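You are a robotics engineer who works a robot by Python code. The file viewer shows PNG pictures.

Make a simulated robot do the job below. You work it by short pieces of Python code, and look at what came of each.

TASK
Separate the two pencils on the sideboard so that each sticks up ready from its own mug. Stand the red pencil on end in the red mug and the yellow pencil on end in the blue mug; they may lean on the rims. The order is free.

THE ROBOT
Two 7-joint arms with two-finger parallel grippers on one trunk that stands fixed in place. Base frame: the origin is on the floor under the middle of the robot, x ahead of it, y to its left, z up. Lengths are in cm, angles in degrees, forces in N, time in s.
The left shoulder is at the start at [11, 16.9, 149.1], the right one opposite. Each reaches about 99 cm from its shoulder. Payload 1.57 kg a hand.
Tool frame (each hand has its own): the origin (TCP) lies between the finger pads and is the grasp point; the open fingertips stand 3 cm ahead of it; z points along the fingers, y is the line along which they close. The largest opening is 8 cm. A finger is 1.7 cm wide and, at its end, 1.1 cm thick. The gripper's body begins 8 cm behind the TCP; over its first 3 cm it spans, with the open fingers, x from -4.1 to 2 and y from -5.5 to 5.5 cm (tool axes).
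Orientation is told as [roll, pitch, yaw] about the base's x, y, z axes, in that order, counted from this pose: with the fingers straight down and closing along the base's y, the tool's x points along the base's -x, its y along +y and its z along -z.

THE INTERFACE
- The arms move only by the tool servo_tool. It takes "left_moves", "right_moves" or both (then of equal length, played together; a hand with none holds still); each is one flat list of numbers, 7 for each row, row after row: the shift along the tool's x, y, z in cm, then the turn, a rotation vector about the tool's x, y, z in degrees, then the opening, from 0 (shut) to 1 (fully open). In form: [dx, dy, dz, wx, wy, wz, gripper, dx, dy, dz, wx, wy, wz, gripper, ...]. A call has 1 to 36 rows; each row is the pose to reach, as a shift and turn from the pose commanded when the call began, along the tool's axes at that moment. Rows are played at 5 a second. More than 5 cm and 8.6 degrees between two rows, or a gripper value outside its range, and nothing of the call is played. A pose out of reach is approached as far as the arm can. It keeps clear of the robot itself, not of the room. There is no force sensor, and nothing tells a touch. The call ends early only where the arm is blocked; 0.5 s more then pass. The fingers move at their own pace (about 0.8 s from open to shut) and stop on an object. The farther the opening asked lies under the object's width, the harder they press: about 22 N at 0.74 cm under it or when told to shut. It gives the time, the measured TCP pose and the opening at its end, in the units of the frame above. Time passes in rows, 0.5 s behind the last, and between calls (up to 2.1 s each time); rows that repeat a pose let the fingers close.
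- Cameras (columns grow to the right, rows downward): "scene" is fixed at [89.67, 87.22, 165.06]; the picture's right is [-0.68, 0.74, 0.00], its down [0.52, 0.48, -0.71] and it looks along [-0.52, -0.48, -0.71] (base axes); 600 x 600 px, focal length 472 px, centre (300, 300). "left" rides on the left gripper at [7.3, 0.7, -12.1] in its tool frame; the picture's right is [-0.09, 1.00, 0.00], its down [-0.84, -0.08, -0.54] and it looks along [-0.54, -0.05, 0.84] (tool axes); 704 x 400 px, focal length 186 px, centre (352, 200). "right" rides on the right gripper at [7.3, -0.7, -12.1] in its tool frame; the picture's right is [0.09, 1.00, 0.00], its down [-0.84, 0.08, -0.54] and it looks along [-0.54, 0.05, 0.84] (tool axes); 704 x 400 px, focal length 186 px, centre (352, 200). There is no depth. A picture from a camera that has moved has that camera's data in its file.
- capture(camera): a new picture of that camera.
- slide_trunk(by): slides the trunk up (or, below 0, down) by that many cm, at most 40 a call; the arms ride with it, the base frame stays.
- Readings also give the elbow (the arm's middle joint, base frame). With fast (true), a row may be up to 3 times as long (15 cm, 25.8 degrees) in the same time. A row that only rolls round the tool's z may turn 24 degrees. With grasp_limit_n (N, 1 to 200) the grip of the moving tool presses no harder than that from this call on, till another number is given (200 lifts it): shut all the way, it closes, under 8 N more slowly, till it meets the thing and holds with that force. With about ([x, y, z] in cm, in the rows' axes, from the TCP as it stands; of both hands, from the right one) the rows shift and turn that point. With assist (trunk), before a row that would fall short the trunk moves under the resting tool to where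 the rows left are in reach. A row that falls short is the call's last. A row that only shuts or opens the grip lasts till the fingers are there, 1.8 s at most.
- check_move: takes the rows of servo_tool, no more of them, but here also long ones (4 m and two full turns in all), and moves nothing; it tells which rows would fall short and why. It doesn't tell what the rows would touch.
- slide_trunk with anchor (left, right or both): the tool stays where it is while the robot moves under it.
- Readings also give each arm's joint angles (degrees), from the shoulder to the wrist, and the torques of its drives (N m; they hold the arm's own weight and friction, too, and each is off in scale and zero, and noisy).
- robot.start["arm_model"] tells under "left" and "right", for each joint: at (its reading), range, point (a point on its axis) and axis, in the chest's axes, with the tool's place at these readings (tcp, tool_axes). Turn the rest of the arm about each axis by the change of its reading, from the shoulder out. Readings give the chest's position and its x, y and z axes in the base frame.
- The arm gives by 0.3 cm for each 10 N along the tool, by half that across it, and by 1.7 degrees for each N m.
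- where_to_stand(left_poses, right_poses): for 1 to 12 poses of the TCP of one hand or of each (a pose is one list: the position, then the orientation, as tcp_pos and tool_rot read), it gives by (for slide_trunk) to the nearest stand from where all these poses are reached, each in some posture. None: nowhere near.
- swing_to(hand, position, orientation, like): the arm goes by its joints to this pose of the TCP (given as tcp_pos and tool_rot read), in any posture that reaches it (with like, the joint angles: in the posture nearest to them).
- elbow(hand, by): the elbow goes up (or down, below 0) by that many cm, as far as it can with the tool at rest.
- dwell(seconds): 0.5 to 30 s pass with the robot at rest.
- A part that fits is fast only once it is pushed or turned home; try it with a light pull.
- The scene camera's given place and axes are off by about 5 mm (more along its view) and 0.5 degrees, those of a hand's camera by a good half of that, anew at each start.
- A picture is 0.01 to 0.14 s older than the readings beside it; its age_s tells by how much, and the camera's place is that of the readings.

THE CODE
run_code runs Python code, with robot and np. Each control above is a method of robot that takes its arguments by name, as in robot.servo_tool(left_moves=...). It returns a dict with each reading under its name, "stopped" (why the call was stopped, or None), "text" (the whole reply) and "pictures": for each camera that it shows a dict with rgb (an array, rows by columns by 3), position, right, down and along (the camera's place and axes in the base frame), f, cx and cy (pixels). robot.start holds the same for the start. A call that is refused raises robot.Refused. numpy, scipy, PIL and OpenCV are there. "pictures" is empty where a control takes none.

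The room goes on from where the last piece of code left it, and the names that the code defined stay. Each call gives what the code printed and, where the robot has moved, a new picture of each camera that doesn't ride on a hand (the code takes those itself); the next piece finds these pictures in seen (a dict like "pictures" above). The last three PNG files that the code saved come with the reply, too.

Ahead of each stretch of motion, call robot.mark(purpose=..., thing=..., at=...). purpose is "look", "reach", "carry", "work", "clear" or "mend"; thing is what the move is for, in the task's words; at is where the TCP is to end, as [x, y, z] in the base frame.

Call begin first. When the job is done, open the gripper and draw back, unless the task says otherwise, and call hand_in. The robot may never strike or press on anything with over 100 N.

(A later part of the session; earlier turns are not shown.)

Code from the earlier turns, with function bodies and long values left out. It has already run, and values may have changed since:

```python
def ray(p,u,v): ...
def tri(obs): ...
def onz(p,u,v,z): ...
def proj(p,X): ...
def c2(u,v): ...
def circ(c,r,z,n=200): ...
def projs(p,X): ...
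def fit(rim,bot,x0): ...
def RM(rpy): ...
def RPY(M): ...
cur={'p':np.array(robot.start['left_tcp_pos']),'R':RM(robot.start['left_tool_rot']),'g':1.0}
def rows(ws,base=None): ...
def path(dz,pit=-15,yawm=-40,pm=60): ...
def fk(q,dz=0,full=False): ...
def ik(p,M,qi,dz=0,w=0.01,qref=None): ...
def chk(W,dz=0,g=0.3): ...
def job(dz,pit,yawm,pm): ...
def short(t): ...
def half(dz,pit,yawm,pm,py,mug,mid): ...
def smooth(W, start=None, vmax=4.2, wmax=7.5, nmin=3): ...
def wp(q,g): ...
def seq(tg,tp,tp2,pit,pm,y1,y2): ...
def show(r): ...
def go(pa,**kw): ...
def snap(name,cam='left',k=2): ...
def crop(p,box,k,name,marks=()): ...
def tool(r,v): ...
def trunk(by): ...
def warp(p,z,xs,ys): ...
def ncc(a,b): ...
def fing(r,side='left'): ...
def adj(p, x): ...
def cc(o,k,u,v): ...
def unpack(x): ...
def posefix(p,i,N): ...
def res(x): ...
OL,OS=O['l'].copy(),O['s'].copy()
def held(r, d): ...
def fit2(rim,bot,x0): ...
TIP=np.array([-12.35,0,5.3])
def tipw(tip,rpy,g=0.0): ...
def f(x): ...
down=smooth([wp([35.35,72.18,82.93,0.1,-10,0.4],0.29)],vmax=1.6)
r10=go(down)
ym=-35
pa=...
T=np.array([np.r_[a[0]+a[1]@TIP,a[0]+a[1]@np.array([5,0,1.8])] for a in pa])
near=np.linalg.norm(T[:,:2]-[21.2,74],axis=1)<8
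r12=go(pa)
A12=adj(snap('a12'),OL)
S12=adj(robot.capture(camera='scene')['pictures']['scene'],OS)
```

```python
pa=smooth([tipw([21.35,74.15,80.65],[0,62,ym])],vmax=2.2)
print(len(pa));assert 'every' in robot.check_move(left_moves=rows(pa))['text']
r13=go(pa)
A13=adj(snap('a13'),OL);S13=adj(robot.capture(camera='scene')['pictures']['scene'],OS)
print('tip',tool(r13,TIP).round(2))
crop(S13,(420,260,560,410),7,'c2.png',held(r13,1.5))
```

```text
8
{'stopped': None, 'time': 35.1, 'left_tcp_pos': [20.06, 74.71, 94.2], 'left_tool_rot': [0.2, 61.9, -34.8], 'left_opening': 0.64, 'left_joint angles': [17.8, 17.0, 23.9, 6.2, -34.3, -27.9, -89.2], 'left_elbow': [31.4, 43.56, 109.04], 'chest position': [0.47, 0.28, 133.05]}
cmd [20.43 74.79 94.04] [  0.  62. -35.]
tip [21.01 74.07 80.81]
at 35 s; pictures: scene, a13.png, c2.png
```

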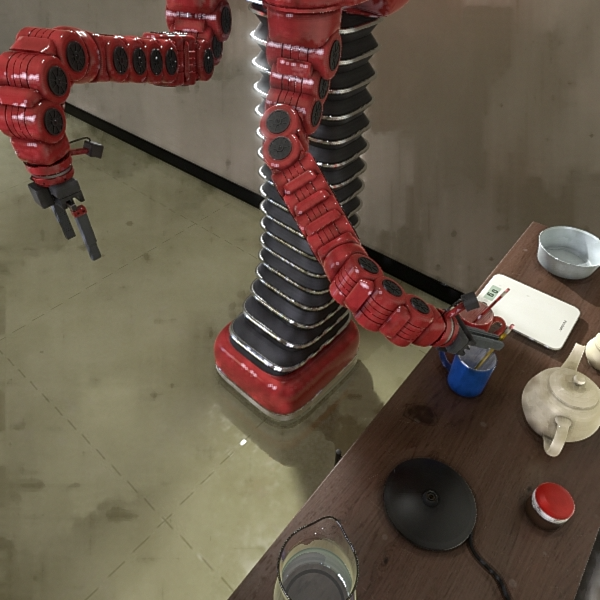

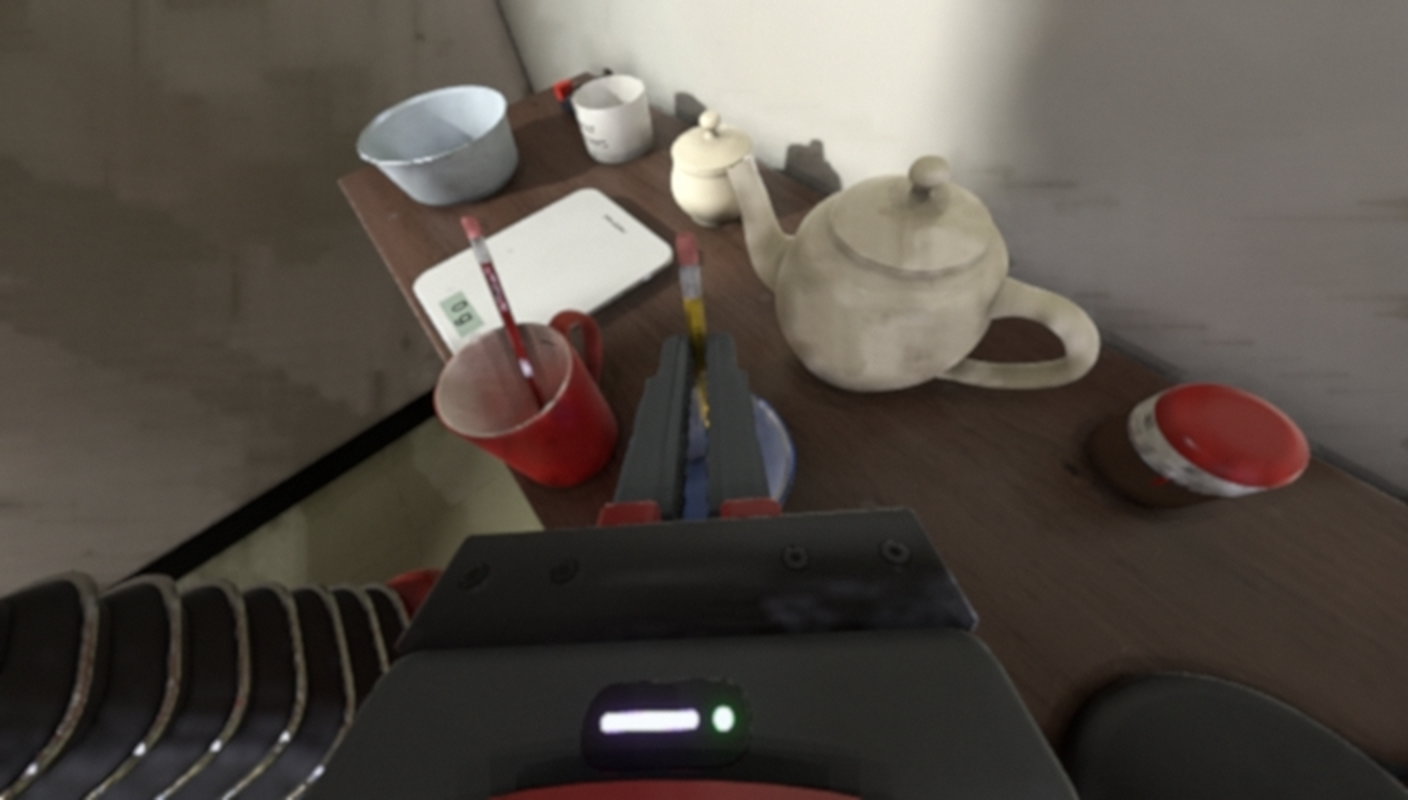

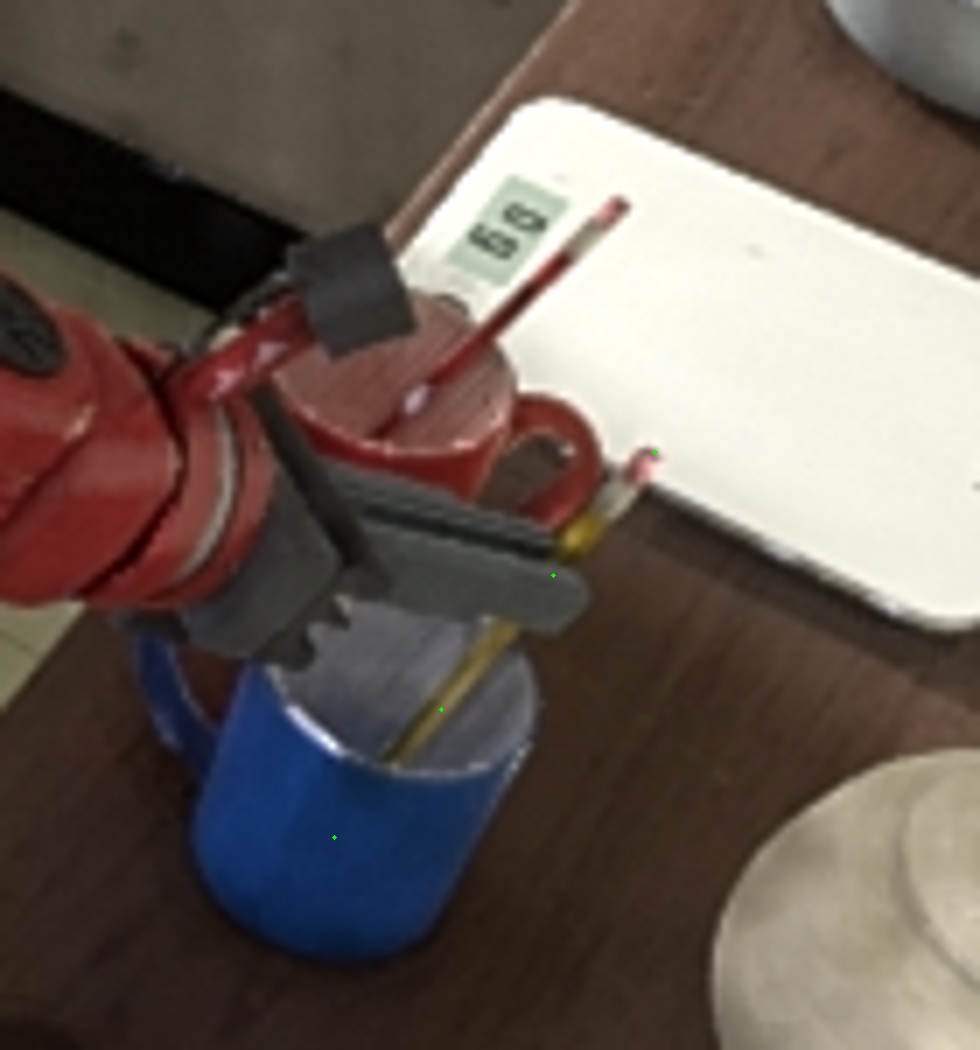

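```python
back=cur['p']-cur['R'][:,2]*14
pa=[(cur['p'],cur['R'],0.3)]*3+smooth([(back,cur['R'],1.0)],start=(cur['p'],cur['R'],0.3),vmax=3.2)
t=robot.check_move(left_moves=rows(pa))['text'];print(len(pa),back,t)
if 'every' in t:
    robot.mark(purpose='clear',thing='yellow pencil',at=[float(v) for v in back])
    r14=go(pa)
    A14=adj(snap('a14'),OL);S14=adj(robot.capture(camera='scene')['pictures']['scene'],OS)
    crop(S14,(420,260,560,410),7,'c2.png')
```

```text
10 [ 30.55965659  67.70132903 100.61520393] every row is in reach
{'stopped': None, 'time': 38.1, 'left_tcp_pos': [30.29, 67.43, 100.66], 'left_tool_rot': [0.2, 61.8, -34.8], 'left_opening': 8.01, 'left_joint angles': [-2.4, 19.0, 28.8, 6.1, -34.6, -32.8, -90.7], 'left_elbow': [38.6, 37.42, 113.14], 'chest position': [0.5, 0.24, 133.05]}
cmd [ 30.56  67.7  100.62] [  0.  62. -35.]
at 38 s; pictures: scene, a14.png, c2.png
```

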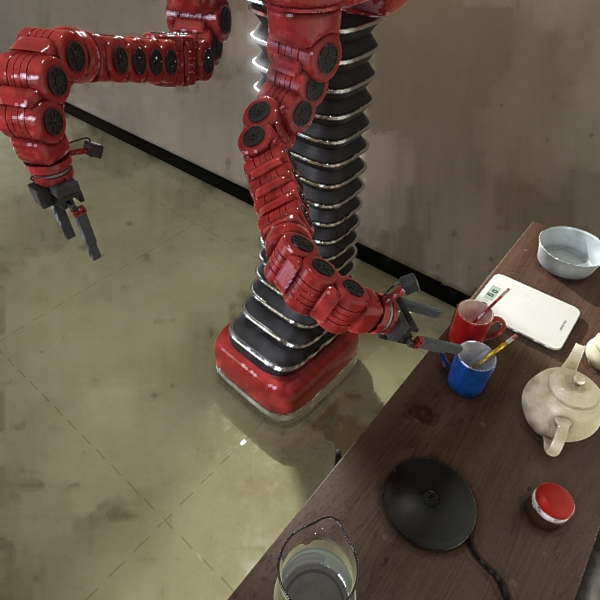

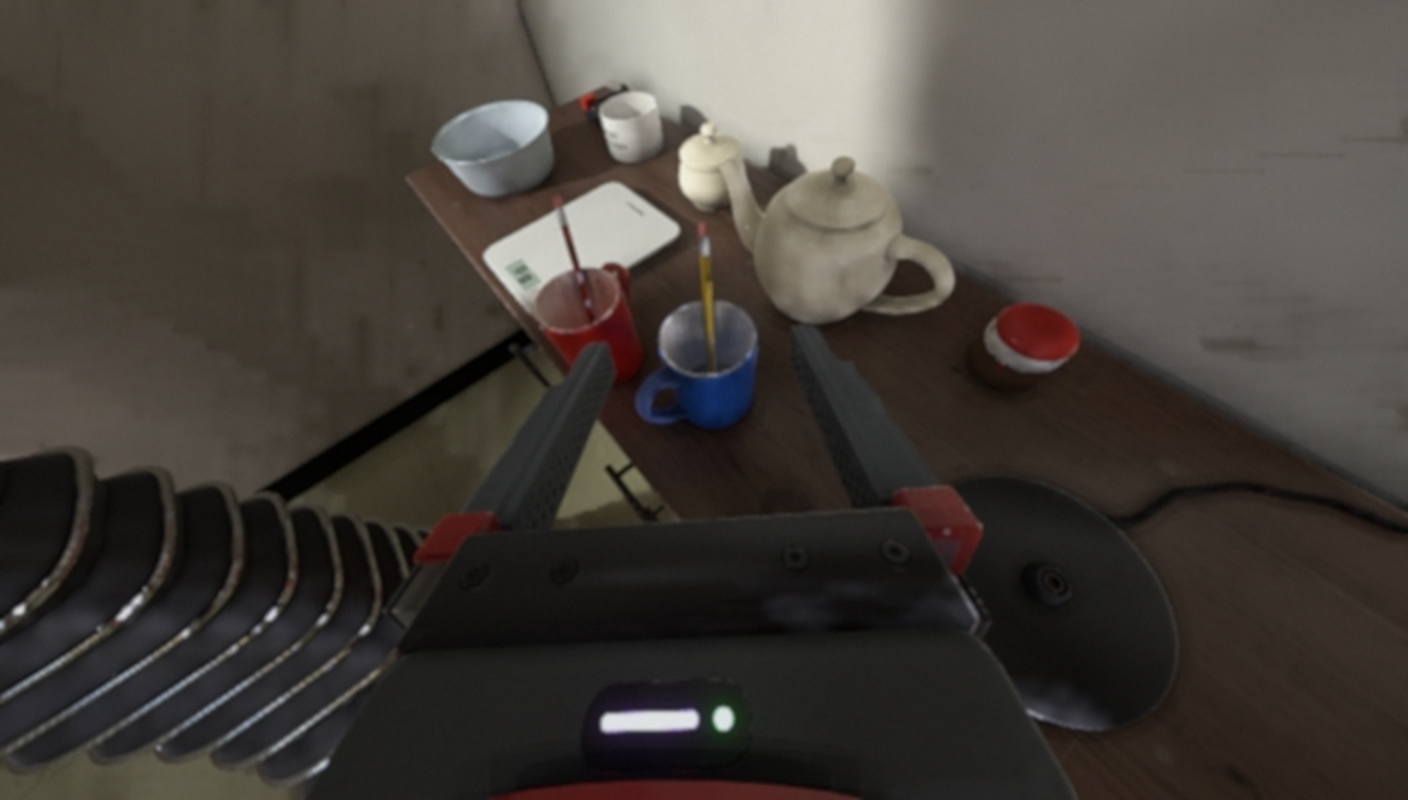

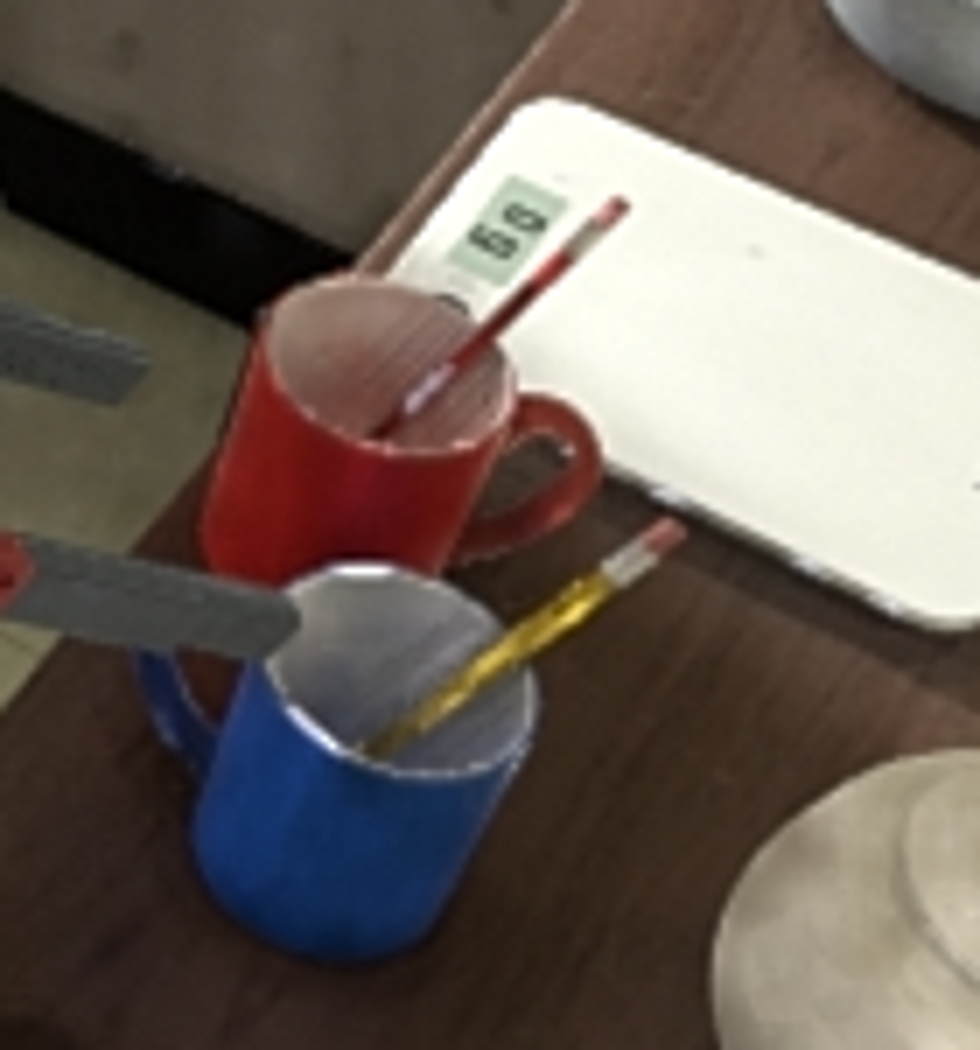

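```python
def plane(p,a,b):
    o,d1=ray(p,*a);_,d2=ray(p,*b);return np.cross(d1,d2)
for nm,s1,s2,a1,a2 in (('red',(622,203),(378,432),(558/2,198/2),(592/2,322/2)),('yellow',(680,527),(372,750),(702/2,224/2),(713/2,368/2))):
    s1=cc((420,260),7,*s1);s2=cc((420,260),7,*s2)
    top,e=tri([(S14,*s1),(A14,*a1)])
    d=np.cross(plane(S14,s1,s2),plane(A14,a1,a2));d/=np.linalg.norm(d);d*=np.sign(d[2])
    print(nm,'top',top,e,'lean',np.degrees(np.arccos(d[2])).round(0),'foot',(top-17.6*d).round(1))
```

```text
red top [ 4.78 71.29 94.93] [0.12, 0.12] lean 35.0 foot [13.7 66.3 80.6]
yellow top [15.69 78.24 94.65] [0.0, 0.0] lean 39.0 foot [24.8 71.8 81. ]
at 38 s; pictures: none, as the robot has not moved
```

Request:
hand_in()

```text
Handed in.
```

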